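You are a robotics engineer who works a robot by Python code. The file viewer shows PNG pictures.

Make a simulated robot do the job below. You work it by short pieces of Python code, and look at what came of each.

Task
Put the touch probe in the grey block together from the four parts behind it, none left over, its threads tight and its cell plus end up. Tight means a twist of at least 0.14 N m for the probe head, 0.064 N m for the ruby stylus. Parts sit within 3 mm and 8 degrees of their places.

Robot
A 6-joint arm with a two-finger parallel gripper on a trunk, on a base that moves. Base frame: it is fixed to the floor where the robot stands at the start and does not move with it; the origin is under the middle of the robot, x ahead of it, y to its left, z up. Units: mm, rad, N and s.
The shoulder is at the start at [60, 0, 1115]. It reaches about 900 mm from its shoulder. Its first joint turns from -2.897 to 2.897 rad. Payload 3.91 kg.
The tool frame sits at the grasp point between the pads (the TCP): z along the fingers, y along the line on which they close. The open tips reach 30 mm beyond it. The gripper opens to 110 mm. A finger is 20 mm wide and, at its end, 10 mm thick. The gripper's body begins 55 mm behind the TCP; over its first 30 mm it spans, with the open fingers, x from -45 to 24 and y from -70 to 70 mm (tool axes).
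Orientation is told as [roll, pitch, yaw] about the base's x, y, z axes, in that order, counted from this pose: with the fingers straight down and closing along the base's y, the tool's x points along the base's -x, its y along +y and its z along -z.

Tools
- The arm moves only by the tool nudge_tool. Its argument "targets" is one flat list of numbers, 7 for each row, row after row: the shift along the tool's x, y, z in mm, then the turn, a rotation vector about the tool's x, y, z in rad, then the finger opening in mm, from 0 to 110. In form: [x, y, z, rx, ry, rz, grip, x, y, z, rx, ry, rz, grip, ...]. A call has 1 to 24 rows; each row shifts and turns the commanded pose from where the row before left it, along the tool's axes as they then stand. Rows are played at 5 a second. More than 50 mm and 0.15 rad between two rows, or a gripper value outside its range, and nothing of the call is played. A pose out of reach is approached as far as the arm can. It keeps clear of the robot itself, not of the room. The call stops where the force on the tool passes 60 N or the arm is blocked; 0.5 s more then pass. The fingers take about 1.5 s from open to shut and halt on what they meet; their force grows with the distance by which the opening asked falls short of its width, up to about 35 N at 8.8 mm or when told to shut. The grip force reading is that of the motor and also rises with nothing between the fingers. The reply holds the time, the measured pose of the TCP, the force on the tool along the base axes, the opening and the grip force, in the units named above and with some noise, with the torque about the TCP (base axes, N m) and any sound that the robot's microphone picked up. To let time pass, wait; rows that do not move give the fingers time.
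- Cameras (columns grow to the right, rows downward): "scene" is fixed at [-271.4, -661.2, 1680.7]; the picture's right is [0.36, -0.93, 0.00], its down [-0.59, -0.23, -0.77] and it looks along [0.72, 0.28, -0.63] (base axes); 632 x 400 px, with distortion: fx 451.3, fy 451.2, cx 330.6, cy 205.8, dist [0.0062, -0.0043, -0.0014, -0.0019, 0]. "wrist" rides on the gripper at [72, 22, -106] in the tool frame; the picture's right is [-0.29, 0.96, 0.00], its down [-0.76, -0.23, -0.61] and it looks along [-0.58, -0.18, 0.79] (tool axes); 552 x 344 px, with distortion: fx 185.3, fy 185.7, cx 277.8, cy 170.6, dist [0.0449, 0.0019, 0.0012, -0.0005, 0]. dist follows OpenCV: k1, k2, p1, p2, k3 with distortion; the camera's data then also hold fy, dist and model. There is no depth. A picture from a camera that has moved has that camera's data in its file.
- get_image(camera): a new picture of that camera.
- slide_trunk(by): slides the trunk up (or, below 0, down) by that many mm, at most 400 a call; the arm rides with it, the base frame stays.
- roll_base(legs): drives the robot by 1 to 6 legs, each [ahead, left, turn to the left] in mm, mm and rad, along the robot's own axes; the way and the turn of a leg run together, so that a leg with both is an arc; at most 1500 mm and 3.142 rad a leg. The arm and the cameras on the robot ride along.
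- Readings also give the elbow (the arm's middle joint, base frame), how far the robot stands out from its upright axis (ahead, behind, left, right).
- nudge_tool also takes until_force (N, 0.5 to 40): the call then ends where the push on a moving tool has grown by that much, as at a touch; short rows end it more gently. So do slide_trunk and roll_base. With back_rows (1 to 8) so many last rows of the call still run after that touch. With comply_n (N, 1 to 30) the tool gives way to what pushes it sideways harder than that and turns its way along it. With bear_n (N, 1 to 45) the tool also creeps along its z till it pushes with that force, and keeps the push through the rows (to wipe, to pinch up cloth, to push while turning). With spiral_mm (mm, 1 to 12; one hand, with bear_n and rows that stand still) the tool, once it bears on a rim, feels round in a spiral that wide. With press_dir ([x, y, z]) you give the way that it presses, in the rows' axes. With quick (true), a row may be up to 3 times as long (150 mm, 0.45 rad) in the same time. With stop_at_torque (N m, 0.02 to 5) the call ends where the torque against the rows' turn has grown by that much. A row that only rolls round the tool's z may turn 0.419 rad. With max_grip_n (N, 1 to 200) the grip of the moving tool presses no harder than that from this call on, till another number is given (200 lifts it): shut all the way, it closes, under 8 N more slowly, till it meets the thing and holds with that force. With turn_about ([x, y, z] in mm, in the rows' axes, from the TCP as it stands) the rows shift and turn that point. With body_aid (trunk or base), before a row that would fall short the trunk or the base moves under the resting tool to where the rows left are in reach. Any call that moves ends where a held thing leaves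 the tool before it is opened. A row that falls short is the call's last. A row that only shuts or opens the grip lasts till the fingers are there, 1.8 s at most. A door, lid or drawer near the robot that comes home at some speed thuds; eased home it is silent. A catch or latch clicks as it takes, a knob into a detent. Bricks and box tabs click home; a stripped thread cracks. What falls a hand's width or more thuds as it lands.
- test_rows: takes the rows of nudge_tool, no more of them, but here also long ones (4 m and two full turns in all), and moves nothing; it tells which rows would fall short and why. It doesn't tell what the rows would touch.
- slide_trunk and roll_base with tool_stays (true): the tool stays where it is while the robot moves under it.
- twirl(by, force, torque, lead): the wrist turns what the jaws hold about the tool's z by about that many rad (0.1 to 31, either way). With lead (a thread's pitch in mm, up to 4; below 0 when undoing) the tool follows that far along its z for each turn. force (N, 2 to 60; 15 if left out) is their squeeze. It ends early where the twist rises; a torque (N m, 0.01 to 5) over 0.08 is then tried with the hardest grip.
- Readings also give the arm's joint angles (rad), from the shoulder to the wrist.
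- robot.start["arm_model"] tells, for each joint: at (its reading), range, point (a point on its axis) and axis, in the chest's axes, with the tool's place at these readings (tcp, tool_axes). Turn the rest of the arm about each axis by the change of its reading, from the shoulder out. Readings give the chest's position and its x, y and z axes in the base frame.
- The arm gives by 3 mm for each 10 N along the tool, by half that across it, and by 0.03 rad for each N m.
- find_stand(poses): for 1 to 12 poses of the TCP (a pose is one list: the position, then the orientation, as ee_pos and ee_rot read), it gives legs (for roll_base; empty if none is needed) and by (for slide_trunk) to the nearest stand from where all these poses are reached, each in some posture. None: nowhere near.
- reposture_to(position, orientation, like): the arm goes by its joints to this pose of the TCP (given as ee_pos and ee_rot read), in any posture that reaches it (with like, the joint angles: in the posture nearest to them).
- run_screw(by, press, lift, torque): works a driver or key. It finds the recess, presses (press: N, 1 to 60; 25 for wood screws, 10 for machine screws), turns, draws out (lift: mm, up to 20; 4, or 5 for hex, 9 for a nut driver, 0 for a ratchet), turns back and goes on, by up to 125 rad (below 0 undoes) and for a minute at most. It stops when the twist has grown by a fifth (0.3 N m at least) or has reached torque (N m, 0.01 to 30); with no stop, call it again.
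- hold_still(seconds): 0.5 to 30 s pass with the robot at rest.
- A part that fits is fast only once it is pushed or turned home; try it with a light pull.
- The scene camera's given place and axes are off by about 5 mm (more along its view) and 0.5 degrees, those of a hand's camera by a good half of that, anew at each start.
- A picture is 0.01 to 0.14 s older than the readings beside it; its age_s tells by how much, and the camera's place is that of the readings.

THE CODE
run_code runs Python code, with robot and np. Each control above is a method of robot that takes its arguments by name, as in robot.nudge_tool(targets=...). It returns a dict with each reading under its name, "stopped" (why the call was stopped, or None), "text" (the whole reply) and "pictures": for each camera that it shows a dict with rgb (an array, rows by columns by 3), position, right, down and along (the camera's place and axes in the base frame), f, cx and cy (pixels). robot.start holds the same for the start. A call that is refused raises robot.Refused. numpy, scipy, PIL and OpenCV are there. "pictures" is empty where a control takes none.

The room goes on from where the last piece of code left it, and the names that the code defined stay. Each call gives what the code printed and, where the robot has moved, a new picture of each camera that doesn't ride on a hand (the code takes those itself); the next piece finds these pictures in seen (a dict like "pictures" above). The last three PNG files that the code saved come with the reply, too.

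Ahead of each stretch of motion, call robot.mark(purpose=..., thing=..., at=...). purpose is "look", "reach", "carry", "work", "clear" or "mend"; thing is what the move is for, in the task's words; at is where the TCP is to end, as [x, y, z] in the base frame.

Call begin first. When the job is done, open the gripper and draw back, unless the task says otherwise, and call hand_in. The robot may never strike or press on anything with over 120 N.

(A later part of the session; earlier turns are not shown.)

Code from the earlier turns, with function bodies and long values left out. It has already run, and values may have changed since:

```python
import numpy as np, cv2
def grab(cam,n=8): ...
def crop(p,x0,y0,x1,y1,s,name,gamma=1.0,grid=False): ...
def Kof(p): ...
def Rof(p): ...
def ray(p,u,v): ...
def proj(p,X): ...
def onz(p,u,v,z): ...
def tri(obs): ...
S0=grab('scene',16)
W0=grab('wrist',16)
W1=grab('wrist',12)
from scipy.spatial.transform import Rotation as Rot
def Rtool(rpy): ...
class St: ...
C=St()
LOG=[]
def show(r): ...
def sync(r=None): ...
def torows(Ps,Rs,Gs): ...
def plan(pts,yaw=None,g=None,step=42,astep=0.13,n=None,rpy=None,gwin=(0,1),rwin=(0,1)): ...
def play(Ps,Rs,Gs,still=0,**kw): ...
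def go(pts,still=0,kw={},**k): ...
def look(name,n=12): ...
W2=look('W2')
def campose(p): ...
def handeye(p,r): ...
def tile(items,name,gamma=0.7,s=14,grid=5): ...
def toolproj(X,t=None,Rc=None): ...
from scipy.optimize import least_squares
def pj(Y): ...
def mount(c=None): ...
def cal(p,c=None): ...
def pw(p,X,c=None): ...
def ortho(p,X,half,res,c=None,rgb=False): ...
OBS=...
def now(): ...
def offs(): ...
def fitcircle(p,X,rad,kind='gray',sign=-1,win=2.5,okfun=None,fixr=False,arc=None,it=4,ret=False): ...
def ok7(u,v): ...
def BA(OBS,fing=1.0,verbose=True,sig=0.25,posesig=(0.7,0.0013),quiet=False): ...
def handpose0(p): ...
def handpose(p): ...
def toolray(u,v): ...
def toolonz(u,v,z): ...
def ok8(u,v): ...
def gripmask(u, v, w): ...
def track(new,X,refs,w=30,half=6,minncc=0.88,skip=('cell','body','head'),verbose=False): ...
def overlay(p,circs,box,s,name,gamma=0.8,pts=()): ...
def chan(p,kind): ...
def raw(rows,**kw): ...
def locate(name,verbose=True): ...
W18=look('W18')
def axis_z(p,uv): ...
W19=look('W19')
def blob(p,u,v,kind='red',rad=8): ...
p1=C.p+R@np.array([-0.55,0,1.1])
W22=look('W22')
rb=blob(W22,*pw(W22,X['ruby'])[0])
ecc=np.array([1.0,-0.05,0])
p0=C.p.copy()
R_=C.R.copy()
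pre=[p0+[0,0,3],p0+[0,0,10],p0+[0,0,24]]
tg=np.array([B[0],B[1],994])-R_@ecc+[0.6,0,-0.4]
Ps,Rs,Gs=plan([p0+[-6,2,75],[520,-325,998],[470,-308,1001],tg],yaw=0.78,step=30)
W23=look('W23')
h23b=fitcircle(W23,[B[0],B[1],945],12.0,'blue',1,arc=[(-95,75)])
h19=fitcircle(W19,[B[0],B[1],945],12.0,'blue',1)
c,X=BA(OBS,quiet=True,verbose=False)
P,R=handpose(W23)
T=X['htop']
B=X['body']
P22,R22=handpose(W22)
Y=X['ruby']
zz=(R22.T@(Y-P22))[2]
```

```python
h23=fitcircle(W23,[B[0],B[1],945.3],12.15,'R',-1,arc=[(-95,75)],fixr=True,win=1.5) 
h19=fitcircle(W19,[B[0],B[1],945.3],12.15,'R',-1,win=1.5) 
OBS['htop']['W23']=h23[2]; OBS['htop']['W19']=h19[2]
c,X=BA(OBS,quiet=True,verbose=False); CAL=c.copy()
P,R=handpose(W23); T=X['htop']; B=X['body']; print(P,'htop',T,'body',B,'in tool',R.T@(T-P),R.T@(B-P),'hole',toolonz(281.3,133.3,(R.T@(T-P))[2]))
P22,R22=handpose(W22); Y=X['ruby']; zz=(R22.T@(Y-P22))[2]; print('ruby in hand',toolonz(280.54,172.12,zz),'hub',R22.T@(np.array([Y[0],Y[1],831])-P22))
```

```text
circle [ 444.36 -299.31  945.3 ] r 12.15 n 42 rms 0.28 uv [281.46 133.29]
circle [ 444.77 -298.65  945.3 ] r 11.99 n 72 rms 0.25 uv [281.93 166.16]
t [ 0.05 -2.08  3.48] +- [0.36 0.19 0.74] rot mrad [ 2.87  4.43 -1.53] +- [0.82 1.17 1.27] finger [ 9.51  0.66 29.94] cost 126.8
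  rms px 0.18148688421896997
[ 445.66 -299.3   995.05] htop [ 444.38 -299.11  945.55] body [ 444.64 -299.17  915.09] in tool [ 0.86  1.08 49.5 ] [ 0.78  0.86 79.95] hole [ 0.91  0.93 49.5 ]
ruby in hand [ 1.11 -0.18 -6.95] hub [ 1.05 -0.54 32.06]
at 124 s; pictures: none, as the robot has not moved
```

```python
robot.mark(purpose='carry',thing='ruby stylus',at=[445,-299,981])
p0=C.p.copy(); l=R@np.array([-0.25,1.0,0]); dz=np.array([0,0,-1.])
zs=[2,5,7.5,9.5,10.7,11.7,12.7,13.7,14.7,15.7,16.7,17.5]
Ps=[p0+l*min(1,(i+1)/2)+dz*z for i,z in enumerate(zs)]
r=play(Ps,[C.R]*len(Ps),[0]*len(Ps),until_force=2.5)
W24=look('W24'); track('W24',X,['W23','W14','W15'],14,skip=('cell','body','head','pin','ruby','htop')); P,R=locate('W24')
print(blob(W24,280.7,172),'hole in tool',R.T@(T-P))
crop(W24,235,90,325,190,12,'b.png',0.8,5)
```

```text
{'stopped': "stopped in row 6: the force on the tool changed by as much as was asked; the commanded pose now lies on the row's line, as far along as the tool got", 't': 125.8, 'ee_pos': [445.0, -298.7, 985.1], 'ee_rot': [-0.003, -0.002, 0.783], 'force': [-0.9, 0.5, 0.0], 'ft_torque': [0.01, 0.01, 0.03], 'width': 12.3, 'finger_force': 17.9, 'joint angles': [-0.888, 0.799, 0.0, 1.314, 0.0, 1.025, 0.089]}
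  >> ["joints allow a turn about the tool's z of: [2.793, -2.967]", "stopped in row 6: the force on the tool changed by as much as was asked; the commanded pose now lies on the row's line, as far along as the tool got"]
  cmd [445.56, -297.7, 976.1] meas-cmd [-0.56, -1.0, 9.0] rot err [-0.0007, -0.0035, 0.003]
W24 tracked 13
W24 n 13 P [ 444.62 -298.35  985.01] rpy [ -0.57  -3.03 785.54] body in tool [ 0.78 -0.56 69.92]
(np.float64(280.53697495563006), np.float64(172.07970814435023)) hole in tool [ 0.83 -0.35 39.46]
at 126 s; pictures: scene, b.png
```

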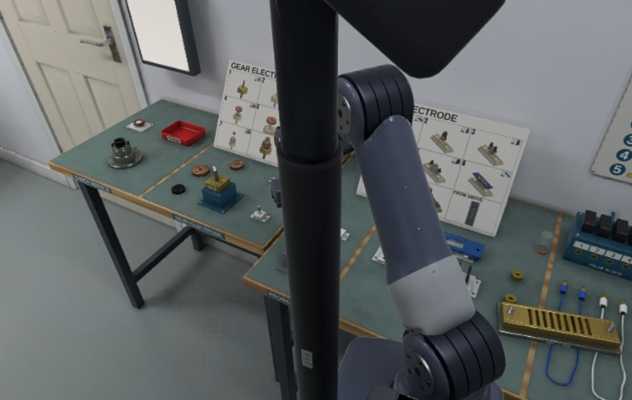

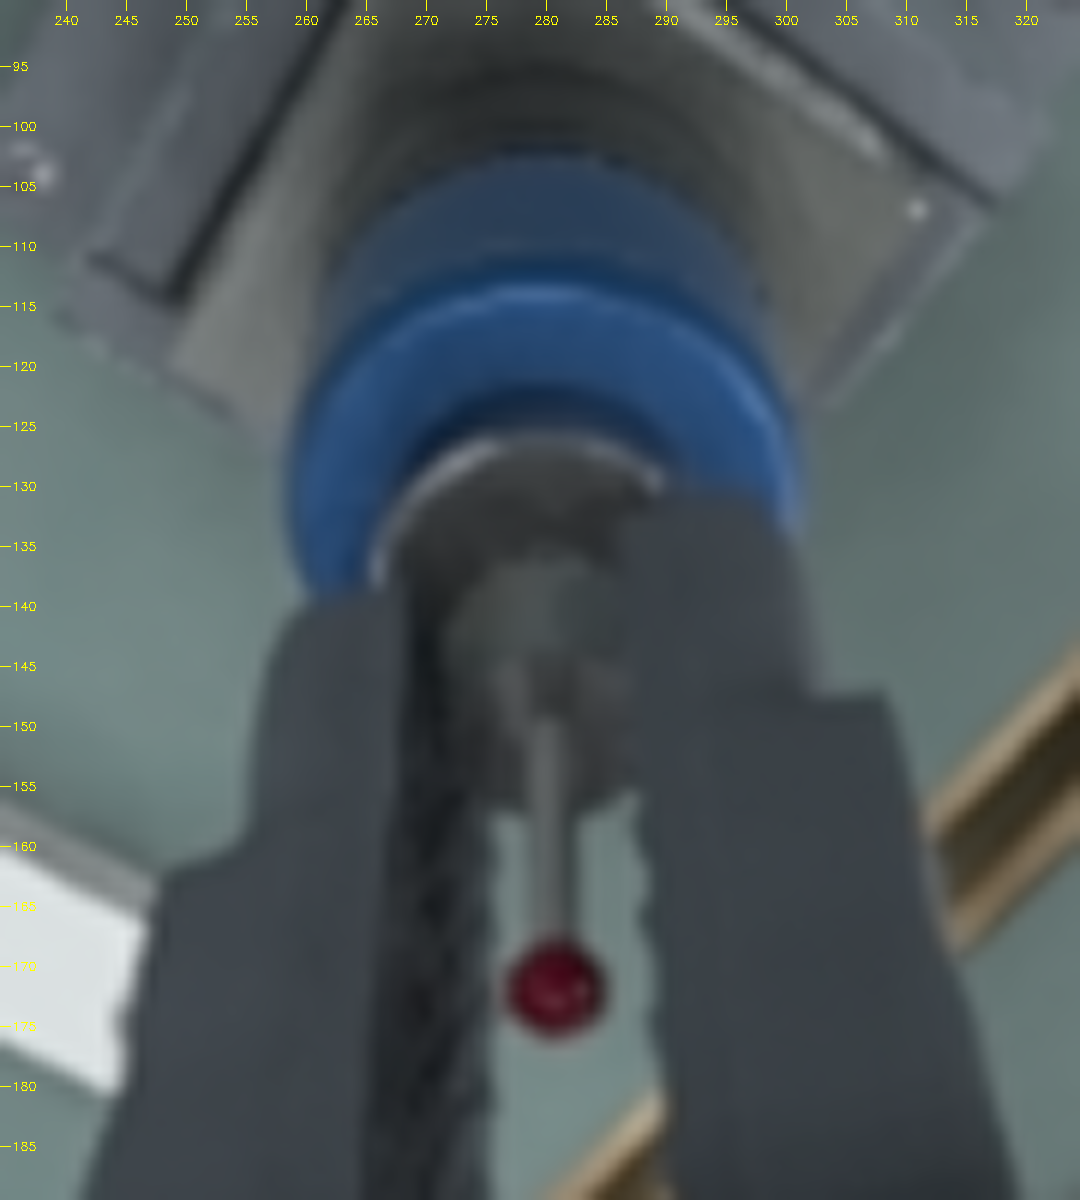

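```python
robot.mark(purpose='work',thing='ruby stylus',at=[445,-299,978])
r=raw([[-0.1,-0.15,0,0,0,0,0]]+[[0,0,0,0,0,0,0]]*4,bear_n=4)
W25=look('W25'); track('W25',X,['W24','W23'],14,skip=('cell','body','head','pin','ruby','htop')); P,R=locate('W25')
print(blob(W25,280.7,172),'hole in tool',R.T@(T-P))
crop(W25,235,90,325,190,12,'b.png',0.8,5)
```

```text
{'stopped': None, 't': 126.9, 'ee_pos': [445.2, -298.3, 984.8], 'ee_rot': [-0.003, -0.002, 0.783], 'force': [1.2, -3.5, 4.5], 'ft_torque': [-0.11, -0.06, 0.0], 'width': 12.3, 'finger_force': 18.3, 'joint angles': [-0.89, 0.803, 0.0, 1.309, -0.003, 1.026, 0.093]}
  >> ['mean force: [0.28, -2.51, 4.42]', "joints allow a turn about the tool's z of: [2.793, -2.967]"]
W25 tracked 13
W25 n 13 P [ 444.7  -297.68  984.55] rpy [ -4.75  -2.61 784.04] body in tool [ 1.28 -0.69 69.46]
(np.float64(280.55434004702994), np.float64(172.08317145486146)) hole in tool [ 1.34 -0.6  39.  ]
at 127 s; pictures: scene, b.png
```

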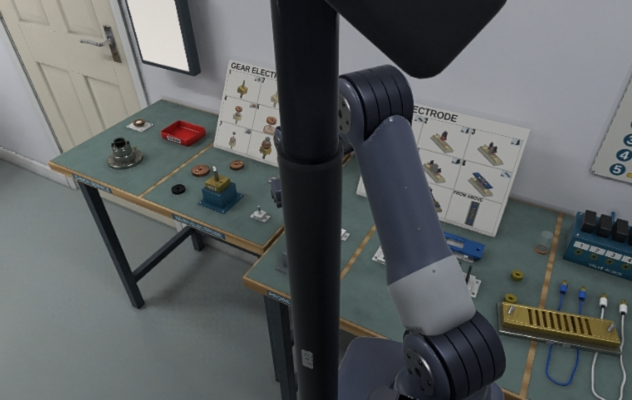

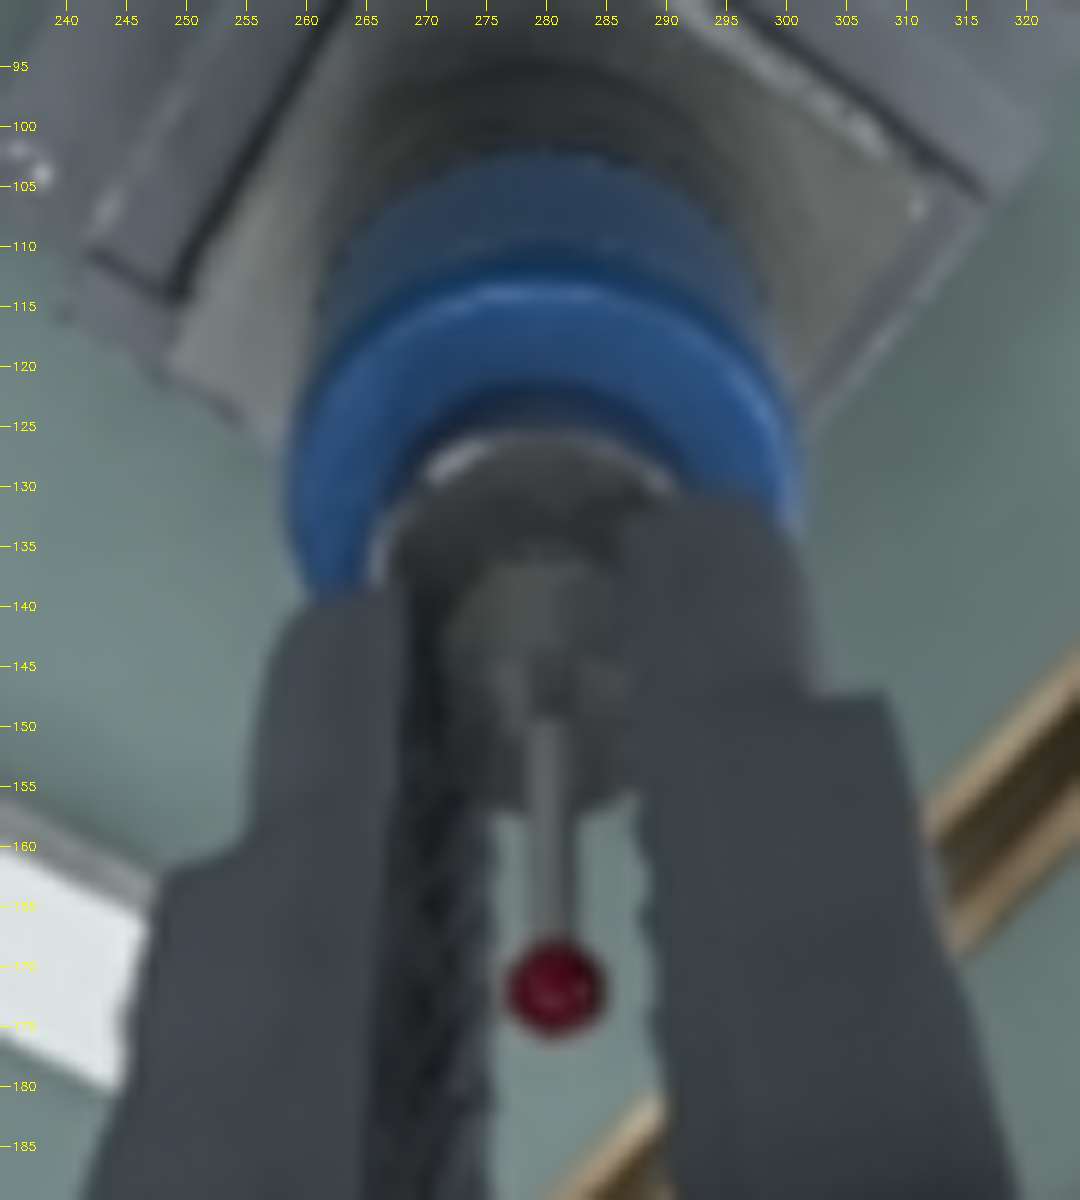

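```python
r=raw([[0.25,-0.45,0,0,0,0,0]]*2+[[0,0,0,0,0,0,0]]*4,bear_n=4)
W26=look('W26'); track('W26',X,['W25','W24','W23'],14,skip=('cell','body','head','pin','ruby','htop')); P,R=locate('W26')
print(blob(W26,280.7,172),'hole in tool',R.T@(T-P))
crop(W26,235,90,325,190,12,'b.png',0.8,5)
```

```text
{'stopped': None, 't': 128.3, 'ee_pos': [445.9, -300.2, 980.5], 'ee_rot': [-0.001, -0.003, 0.782], 'force': [-0.1, 0.8, 4.6], 'ft_torque': [-0.06, 0.06, 0.02], 'width': 12.3, 'finger_force': 17.3, 'joint angles': [-0.887, 0.806, 0.0, 1.316, 0.0, 1.016, 0.086]}
  >> ['mean force: [-0.24, -0.06, 0.89]', "joints allow a turn about the tool's z of: [2.793, -2.967]"]
W26 tracked 12
W26 n 12 P [ 445.16 -298.54  981.26] rpy [ -1.25  -3.71 785.75] body in tool [ 1.06  0.01 66.17]
(np.float64(280.55192761605036), np.float64(172.09412536060844)) hole in tool [ 1.09  0.2  35.71]
at 128 s; pictures: scene, b.png
```

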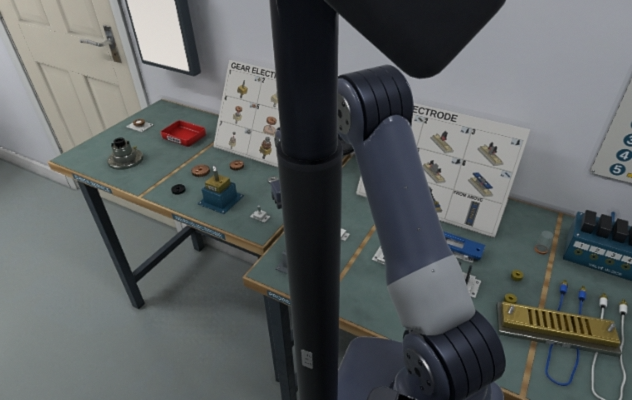

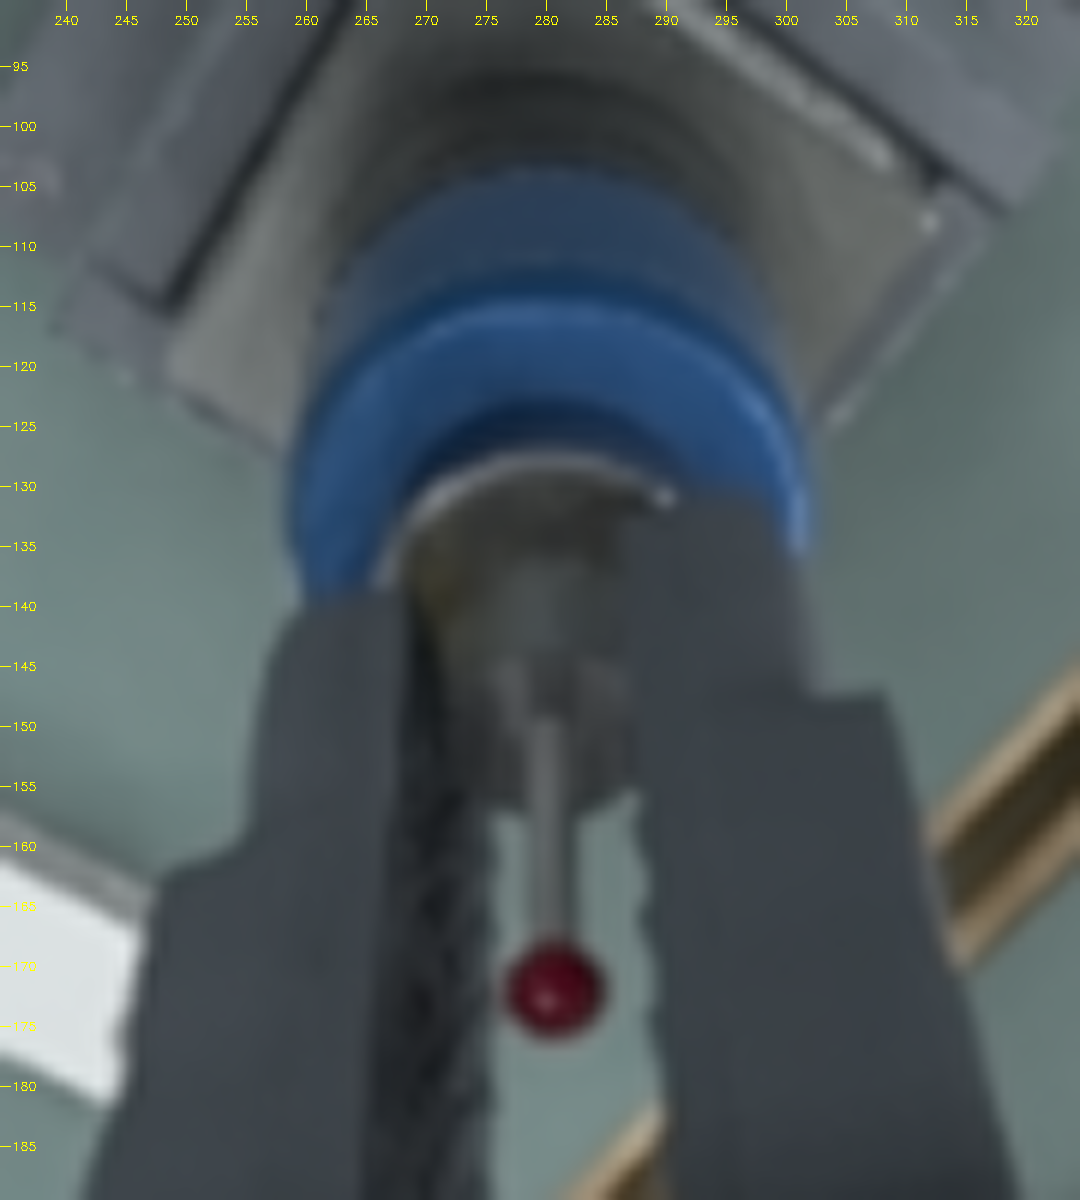

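```python
r=raw([[0,0,0,0,0,0.15,0],[0,0,0,0,0,0.3,0]]+[[0,0,0,0,0,0.38,0]]*5+[[0,0,0,0,0,0.2,0]],bear_n=3,stop_at_torque=0.1,turn_about=[1.1,-0.05,0])
W27=look('W27'); track('W27',X,['W17','W18'],14,skip=('cell','body','head','pin','ruby','htop')); P,R=locate('W27')
print(blob(W27,280.7,172),'hole in tool',R.T@(T-P))
crop(W27,235,90,325,190,12,'b.png',0.8,5)
```

```text
{'stopped': None, 't': 130.4, 'ee_pos': [445.4, -301.6, 982.3], 'ee_rot': [-0.003, 0.0, -1.768], 'force': [-2.4, -1.4, 2.9], 'ft_torque': [-0.04, 0.07, 0.01], 'width': 12.4, 'finger_force': 18.1, 'joint angles': [-0.885, 0.803, 0.0, 1.323, 0.005, 1.014, 2.63]}
  >> ["joints allow a turn about the tool's z of: [0.349, -5.585]"]
W27 tracked 6
W27 n 6 P [ 444.76 -300.1   981.85] rpy [   -3.05     1.3  -1764.76] body in tool [ 0.8  -0.09 66.76]
(np.float64(280.1208525066602), np.float64(171.52377492532494)) hole in tool [ 0.85 -0.45 36.31]
at 130 s; pictures: scene, b.png
```

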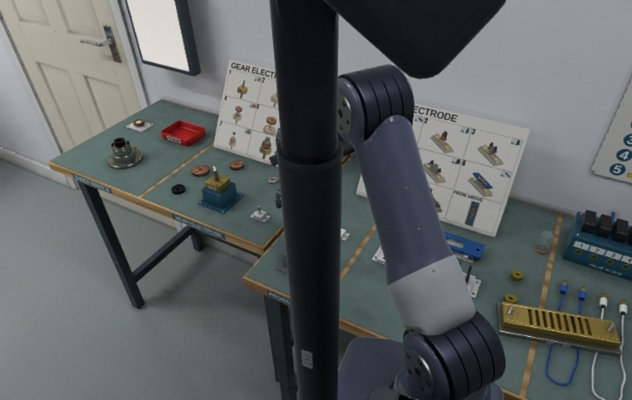

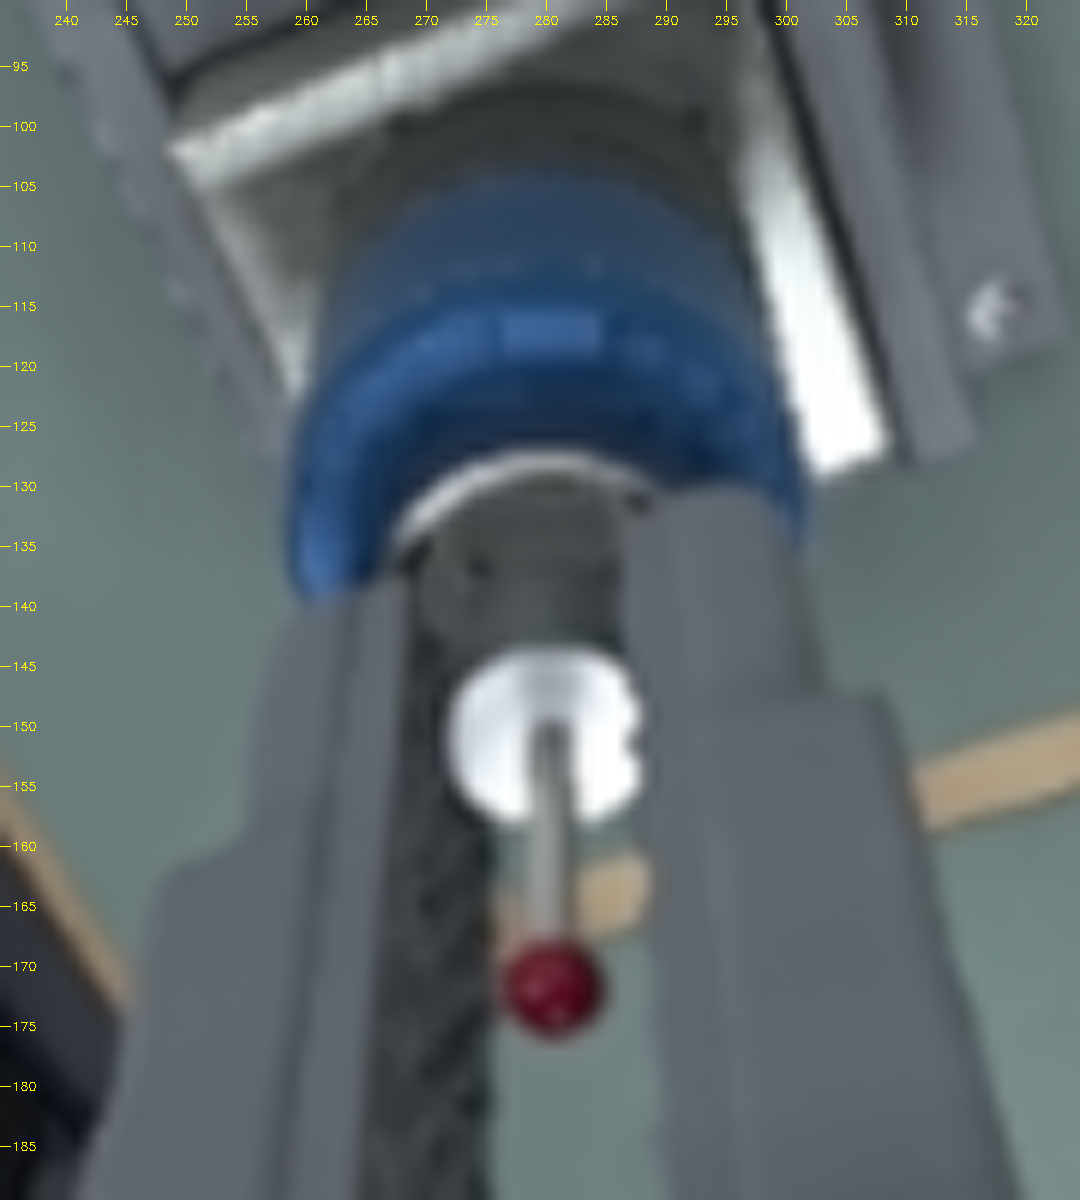

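```python
s=R.T@np.array([-0.6,0.75,0])
rows=[[0,0,0,0,0,0,22],[s[0],s[1],0,0,0,-0.2,22]]+[[0,0,0,0,0,-0.39,22]]*7+[[0,0,0,0,0,-0.2,22],[0,0,0,0,0,0,22]]
r=raw(rows,max_grip_n=200)
W28=look('W28'); track('W28',X,['W26','W24','W23','W14'],22,skip=('cell','body','head','pin','ruby','htop')); P,R=locate('W28')
rb=blob(W28,281,172); T=X['htop']; B=X['body']; print(rb,'hole in tool',R.T@(T-P),'ruby z',axis_z(W28,rb))
crop(W28,235,90,325,190,12,'b.png',0.8,5)
```

```text
{'stopped': None, 't': 133.0, 'ee_pos': [443.5, -301.5, 979.6], 'ee_rot': [-0.001, -0.001, 1.363], 'force': [0.0, -0.2, -0.4], 'ft_torque': [-0.04, -0.01, -0.01], 'width': 21.5, 'finger_force': 0.0, 'joint angles': [-0.888, 0.803, 0.0, 1.325, 0.0, 1.011, -0.492]}
  >> ["joints allow a turn about the tool's z of: [3.491, -2.443]"]
W28 tracked 5
W28 n 5 P [ 443.77 -300.4   979.79] rpy [  -0.1    -2.45 1364.3 ] body in tool [-1.22 -0.6  64.7 ]
(np.float64(280.51382021237276), np.float64(175.63340225958225)) hole in tool [-1.3  -0.33 34.25] ruby z (np.float64(987.2377911091884), np.float64(0.31602166086626343))
at 133 s; pictures: scene, b.png
```

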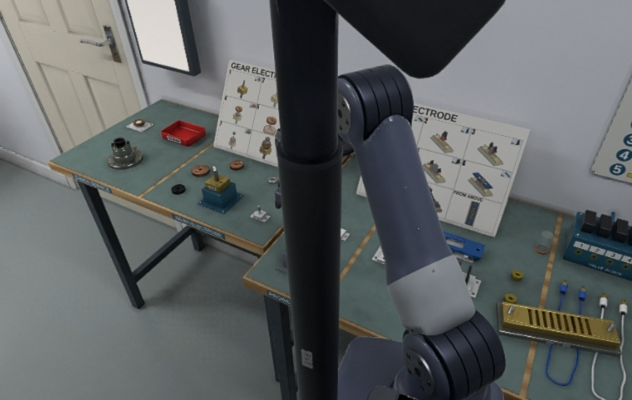

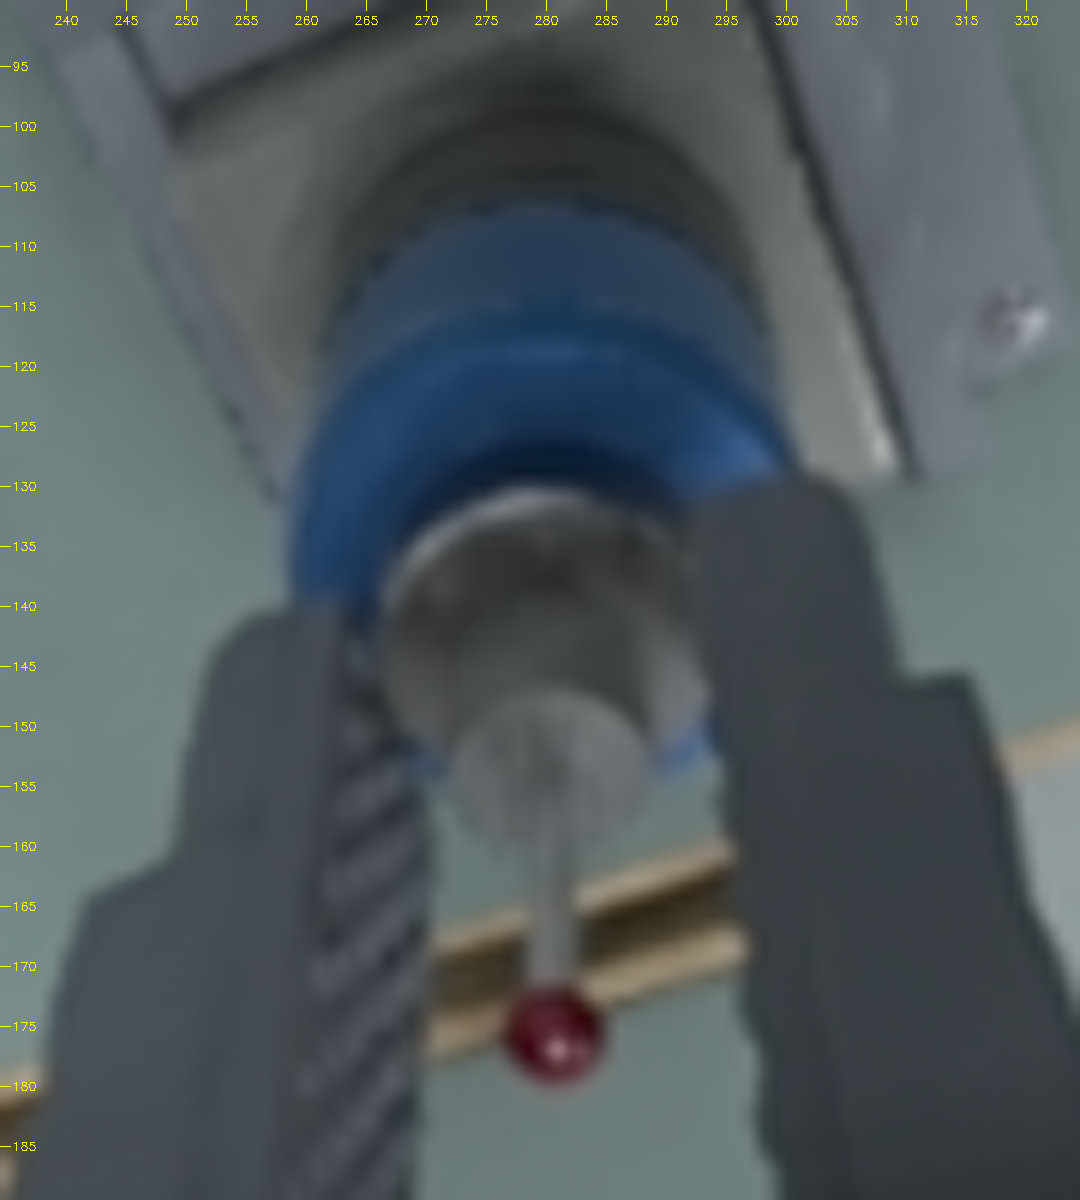

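```python
r=raw([[-0.95,-0.3,-0.6,0,0,0,22]])
W29=look('W29',6); track('W29',X,['W28'],22,skip=('cell','body','head','pin','ruby','htop')); P,R=locate('W29')
rb=blob(W29,281,173); print(rb,'hole in tool',R.T@(T-P),'ruby z',axis_z(W29,rb))
e=(R.T@(T-P))[:2]
if np.linalg.norm(e)<0.9:
    r=robot.twirl(by=22,force=14,torque=0.1,lead=0.8); C.last=r; LOG.append(r); print(r['stopped']); print(r['text'])
    W30=look('W30'); print(handpose(W30)[0])
    crop(W30,235,90,325,190,12,'b.png',0.8,5)
```

```text
{'stopped': None, 't': 133.4, 'ee_pos': [443.9, -300.8, 981.2], 'ee_rot': [-0.002, 0.0, 1.359], 'force': [0.9, -0.6, 0.3], 'ft_torque': [-0.01, -0.01, 0.03], 'width': 21.5, 'finger_force': 0.1, 'joint angles': [-0.888, 0.805, 0.0, 1.319, 0.0, 1.014, -0.489]}
  >> ["joints allow a turn about the tool's z of: [3.491, -2.443]"]
W29 tracked 5
W29 n 5 P [ 443.92 -299.48  980.66] rpy [   0.03   -1.9  1361.04] body in tool [-0.33 -0.65 65.57]
(np.float64(280.3234190387231), np.float64(174.35947101912393)) hole in tool [-0.39 -0.38 35.11] ruby z (np.float64(987.8792092342862), np.float64(0.13743267155859348))
the twist at the wrist rose to the torque asked for
t: 195.8
ee_pos: [445.0, -301.2, 980.5]
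ee_rot: [-0.002, -0.006, -0.331]
force: [0.1, -0.4, -0.4]
mean force: [0.17, 0.03, -0.21]
ft_torque: [-0.01, -0.01, -0.01]
width: 21.4
finger_force: 0.0
joint angles: [-0.89, 0.805, 0.0, 1.323, -0.009, 1.012, 1.206]
elbow: [271.8, -506.7, 1389.3]
trunk travel left (down, up): [-555.0, 35.0]
robot x, y, heading: [55.1, -692.3, -0.02]
stands out: [438.0, 296.0, 465.0, 296.0]
chest position: [54.4, -690.1, 1114.8]
chest axes: [[0.9998, -0.0179, -0.0005], [0.0179, 0.9998, -0.0014], [0.0005, 0.0014, 1.0]]
fingers rolled: 17.296
strokes: 8
stopped: the twist at the wrist rose to the torque asked for
[ 444.48 -299.91  980.25]
at 196 s; pictures: scene, b.png
```

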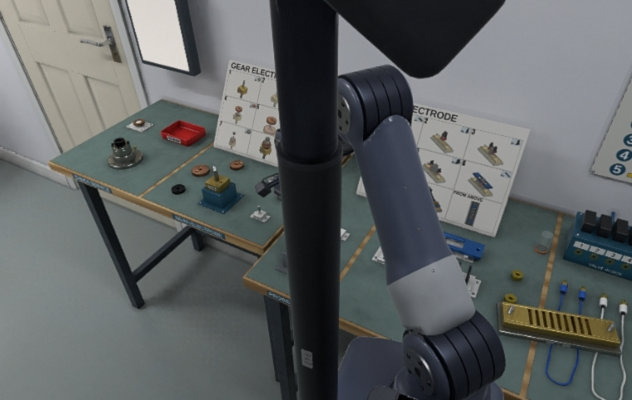

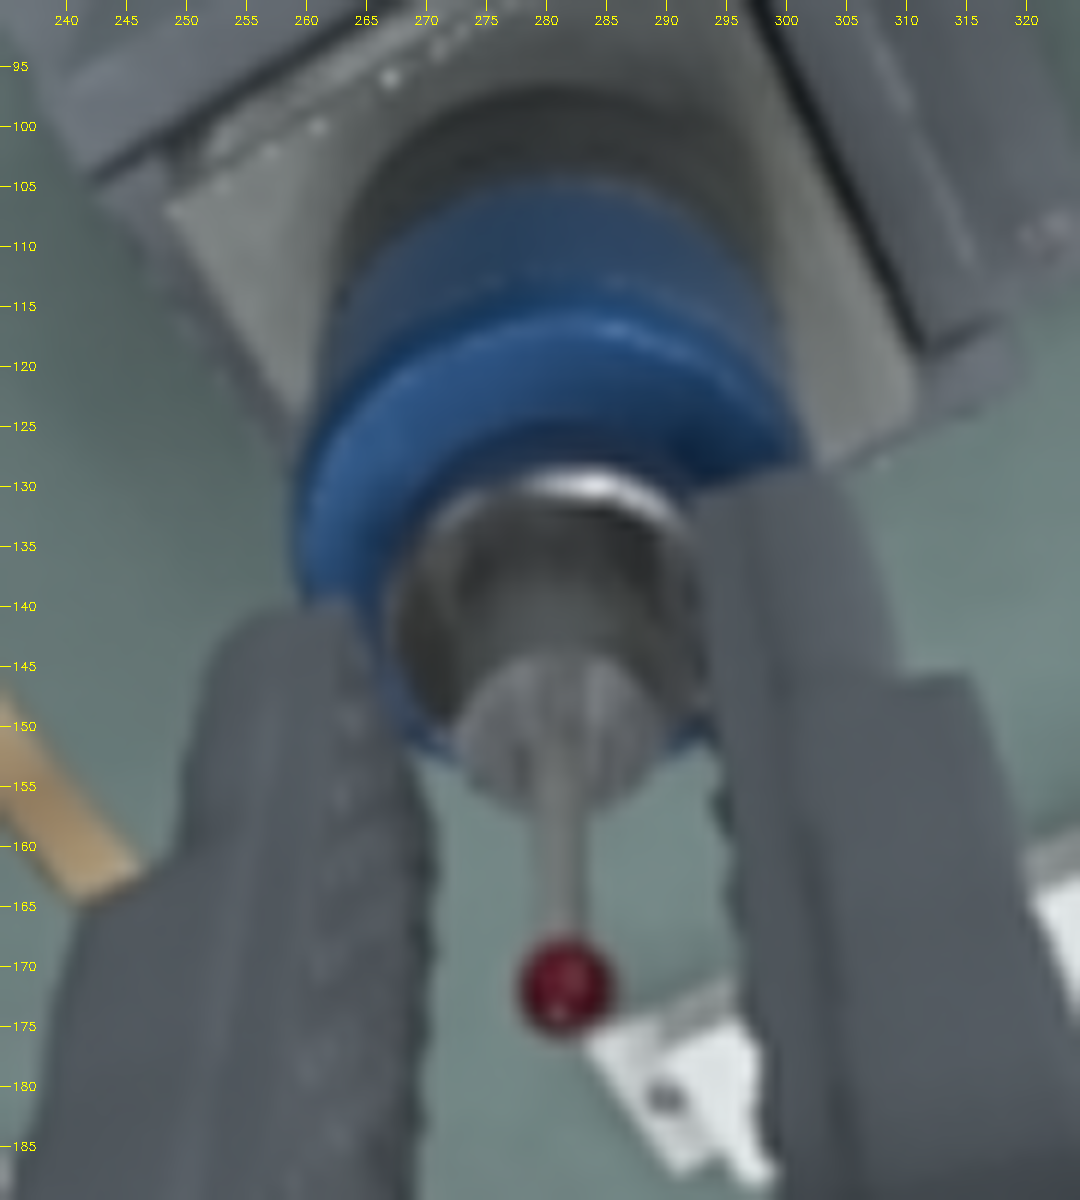

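```python
track('W30',X,['W7','W10','W23','W1'],22,skip=('cell','body','head','pin','ruby','htop')); P,R=locate('W30')
rb=blob(W30,281.3,171.8); print(rb,'hole in tool',R.T@(T-P),'ruby z',axis_z(W30,rb),' ruby above rack',X['ruby'][2]-X['A'][2],X['ruby'][2]-X['D'][2])
h30=fitcircle(W30,T,12.15,'R',-1,arc=[(-60,40)],fixr=True,win=1.5); print(axis_z(W30,h30[2]))
# cap from the wrist views and the scene
cw=cal(W2)
print('cap ring',tri([(cal(W0),44,235.5),(cw,60.2,222.8)]),onz(cw,60.2,222.8,821))
S=grab('scene',12)
# correct the scene camera with mapped points
pts={'ruby':(336.7,219.9),'body':(300.1,235.6),'head':(419.3,291.5),'h1':(403.3,224.6),'h2':(477.7,249.3),'s2':(309.5,223),'s1':(345.2,236),'rs3':(472.8,293.2),'bs1':(306.9,279.1)}
def scam(x):
    q=dict(S0); M=Rot.from_rotvec(x[3:]).as_matrix()@Rof(S0).T; q['position']=S0['position']+x[:3]; q['right'],q['down'],q['along']=M.T; return q
s=least_squares(lambda x:np.r_[((proj(scam(x),[X[n] for n in pts])-np.array(list(pts.values())))/0.3).ravel(),x[:3]/5,x[3:]/0.009],np.zeros(6),x_scale=[1,1,1,.001,.001,.001]); SC=scam(s.x); print(s.x*[1,1,1,1e3,1e3,1e3],np.sqrt(np.mean(s.fun[:-6]**2))*0.3)
print('ring',tri([(cw,60.2,222.8),(SC,541,249)]),'top',tri([(cw,34.5,244),(SC,546.7,234)]))
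crop(S0,520,220,570,265,20,'a.png',0.9,5)
```

```text
W30 tracked 5
W30 n 5 P [ 444.12 -299.67  979.82] rpy [  -1.89   -8.18 -326.75] body in tool [ 0.2   0.77 64.73]
(np.float64(281.59044939548323), np.float64(171.5056396218285)) hole in tool [ 0.22  0.68 34.27] ruby z (np.float64(984.5565156799265), np.float64(0.4803875209103638))  ruby above rack 39.47170770947821 39.33249510073995
circle [ 444.29 -299.44  945.55] r 12.15 n 26 rms 0.14 uv [281.07 142.43]
(np.float64(945.2968755263607), np.float64(0.4179997089724575))
cap ring (array([ 724.49, -880.66,  819.31]), [0.1496229060256365, 0.14962290602556622]) [ 722.57 -877.16  821.  ]
[-5.98 -0.47 -4.65 -5.13  2.74  5.15] 0.24898361558199616
ring (array([ 721.45, -874.67,  822.57]), [0.3447678577248427, 0.3447678577247849]) top (array([ 720.9 , -873.14,  876.23]), [1.127715453121997, 1.1277154531220583])
at 196 s; pictures: a.png
```

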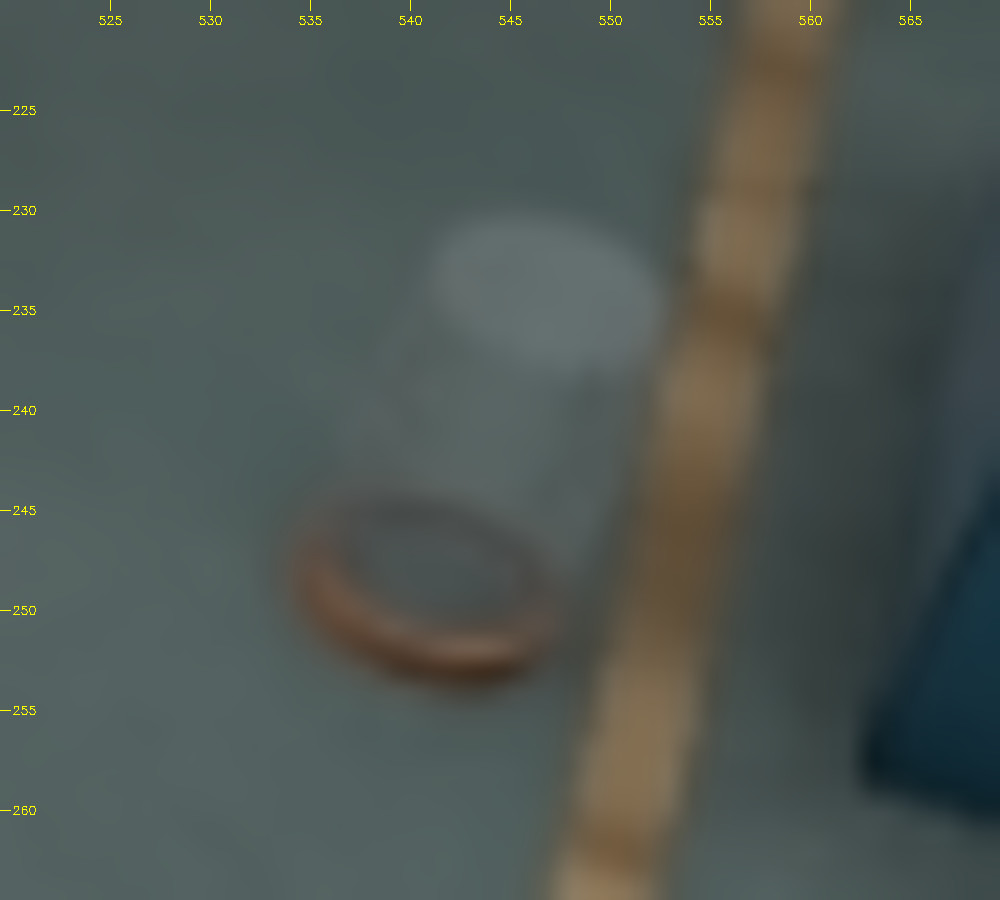

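```python
print('valve corner',onz(SC,562.7,258.7,818),onz(cw,65.5,246.3,818),onz(cw,32,221,818))
print('wall',onz(SC,560,212,818),'board',onz(SC,494.5,237,818))
crop(S0,500,170,632,290,9,'a.png',0.7,10)
vc=onz(SC,562.7,258.7,818)
for z in (850,880,910,940,970): print(z,proj(SC,[vc[0],vc[1],z]),proj(SC,[vc[0]+60,vc[1]-7,z]),proj(SC,[vc[0]+100,vc[1]-11,z]))
print('board top',tri([(SC,529.5,128.5),(cal(W0),32,326)]))
crop(W1,90,170,230,260,9,'b.png',0.7,10)
print(pw(W1,[vc,[722,-875,818],[722,-875,876]]))
```

```text
valve corner [ 710.37 -930.09  818.  ] [ 815.47 -946.96  818.  ] [ 709.31 -933.63  818.  ]
wall [ 910.63 -923.09  818.  ] board [ 729.39 -754.77  818.  ]
850 [[566.84 250.06]] [[569.46 235.82]] [[570.85 226.8 ]]
880 [[570.85 241.68]] [[573.38 227.5 ]] [[574.71 218.52]]
910 [[575.01 233.01]] [[577.43 218.9 ]] [[578.68 209.98]]
940 [[579.3  224.03]] [[581.61 210.01]] [[582.79 201.15]]
970 [[583.75 214.74]] [[585.94 200.82]] [[587.03 192.03]]
board top (array([ 873.32, -767.5 , 1082.34]), [1.3307448006612888, 1.3307448006613747])
[[177.7  189.44]
 [193.4  188.2 ]
 [186.75 200.32]]
at 196 s; pictures: a.png, b.png
```

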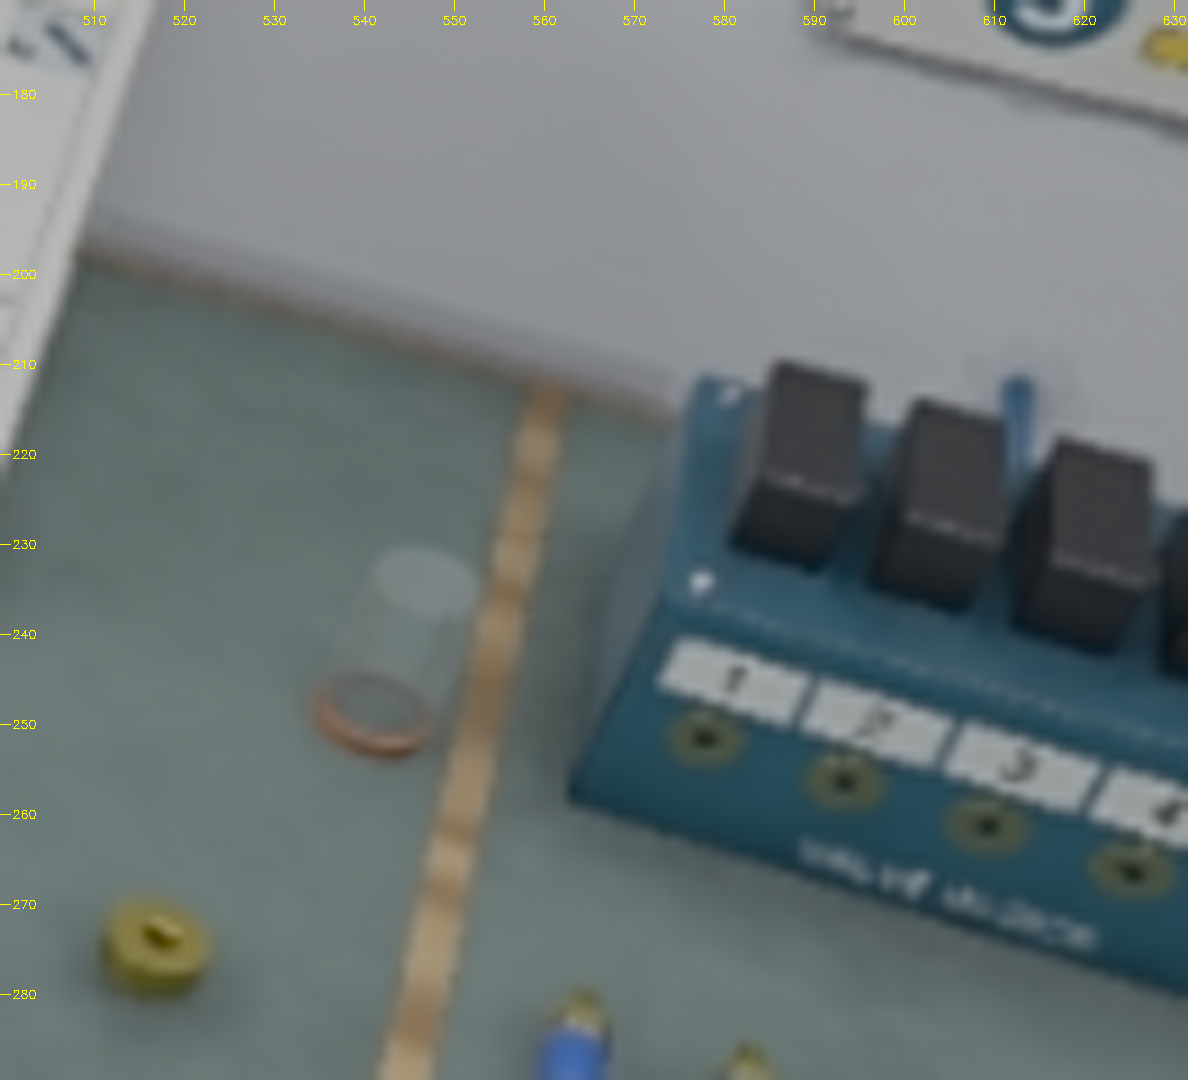

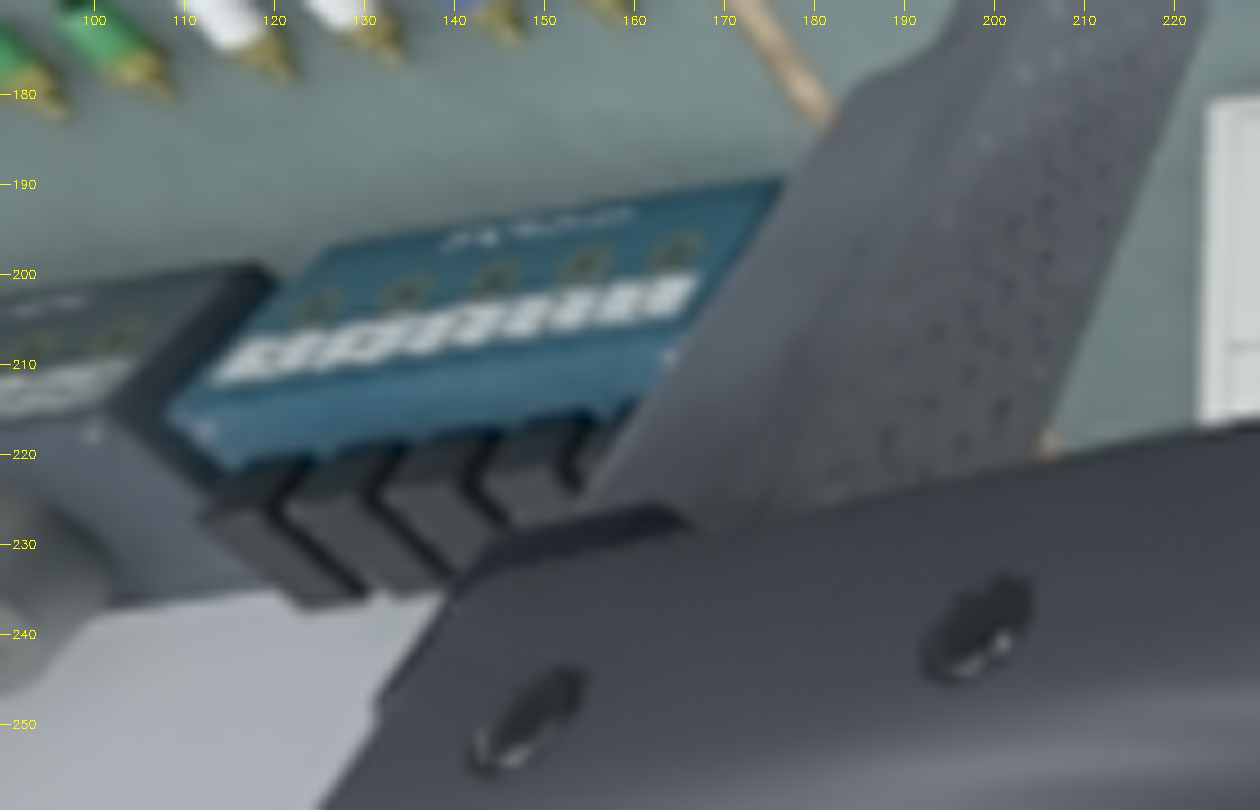

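```python
C.p=P+np.array([0.4,0.3,0]); C.R=Rtool([-0.001,-0.003,-0.329]); C.g=21.5
robot.mark(purpose='clear',thing='ruby stylus',at=[444,-299,1026])
p0=C.p.copy(); R_=C.R.copy()
pre=[p0+[0,0,6],p0+[0,0,22],p0+[0,0,44]]
C.p=pre[-1]; C.g=32.
Ps,Rs,Gs=plan([[470,-350,1040],[620,-660,1000],[712,-855,950],[722,-875,922]],yaw=-0.6,g=48,step=45)
C.p=p0
print(len(Ps)); print(robot.test_rows(targets=[float(x) for x in torows(pre+Ps,[R_]*3+Rs,[26,30,32]+Gs).ravel()])['text'])
```

```text
17
every row is in reach
at 196 s; pictures: scene
```

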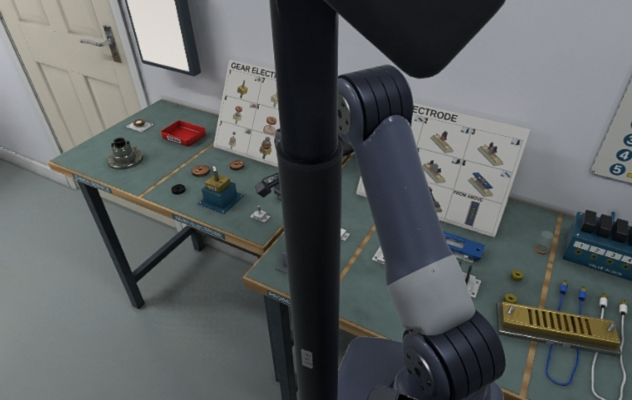

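```python
pre=[p0+[0,0,6],p0+[0,0,24],p0+[0,0,48]]
C.p=pre[-1]; C.g=32.
Ps,Rs,Gs=plan([[460,-330,1046],[620,-660,1000],[712,-855,950],[722,-875,922]],yaw=-0.6,g=48,step=45)
C.p=p0
robot.mark(purpose='reach',thing='clear cap',at=[722,-875,922])
r=play(pre+Ps,[R_]*3+Rs,[26,30,32]+Gs,still=2)
W31=look('W31'); print(handpose(W31)[0])
crop(W31,0,0,552,344,3,'a.png',0.8,20)
crop(W31,235,80,325,180,12,'b.png',0.9,5)
```

```text
{'stopped': None, 't': 200.9, 'ee_pos': [720.6, -878.9, 922.3], 'ee_rot': [0.002, 0.001, -0.602], 'force': [-0.3, -1.0, -0.4], 'ft_torque': [-0.01, 0.02, 0.01], 'width': 47.0, 'finger_force': 0.0, 'joint angles': [0.279, 1.199, 0.0, 0.731, 0.003, 1.208, 0.304]}
  >> ['mean force: [0.39, 0.17, 0.11]', "joints allow a turn about the tool's z of: [2.618, -3.316]"]
  cmd [722.0, -875.0, 922.0] meas-cmd [-1.4, -3.9, 0.3] rot err [0.0022, -0.0003, -0.002]
[ 720.49 -876.64  922.69]
at 201 s; pictures: scene, a.png, b.png
```

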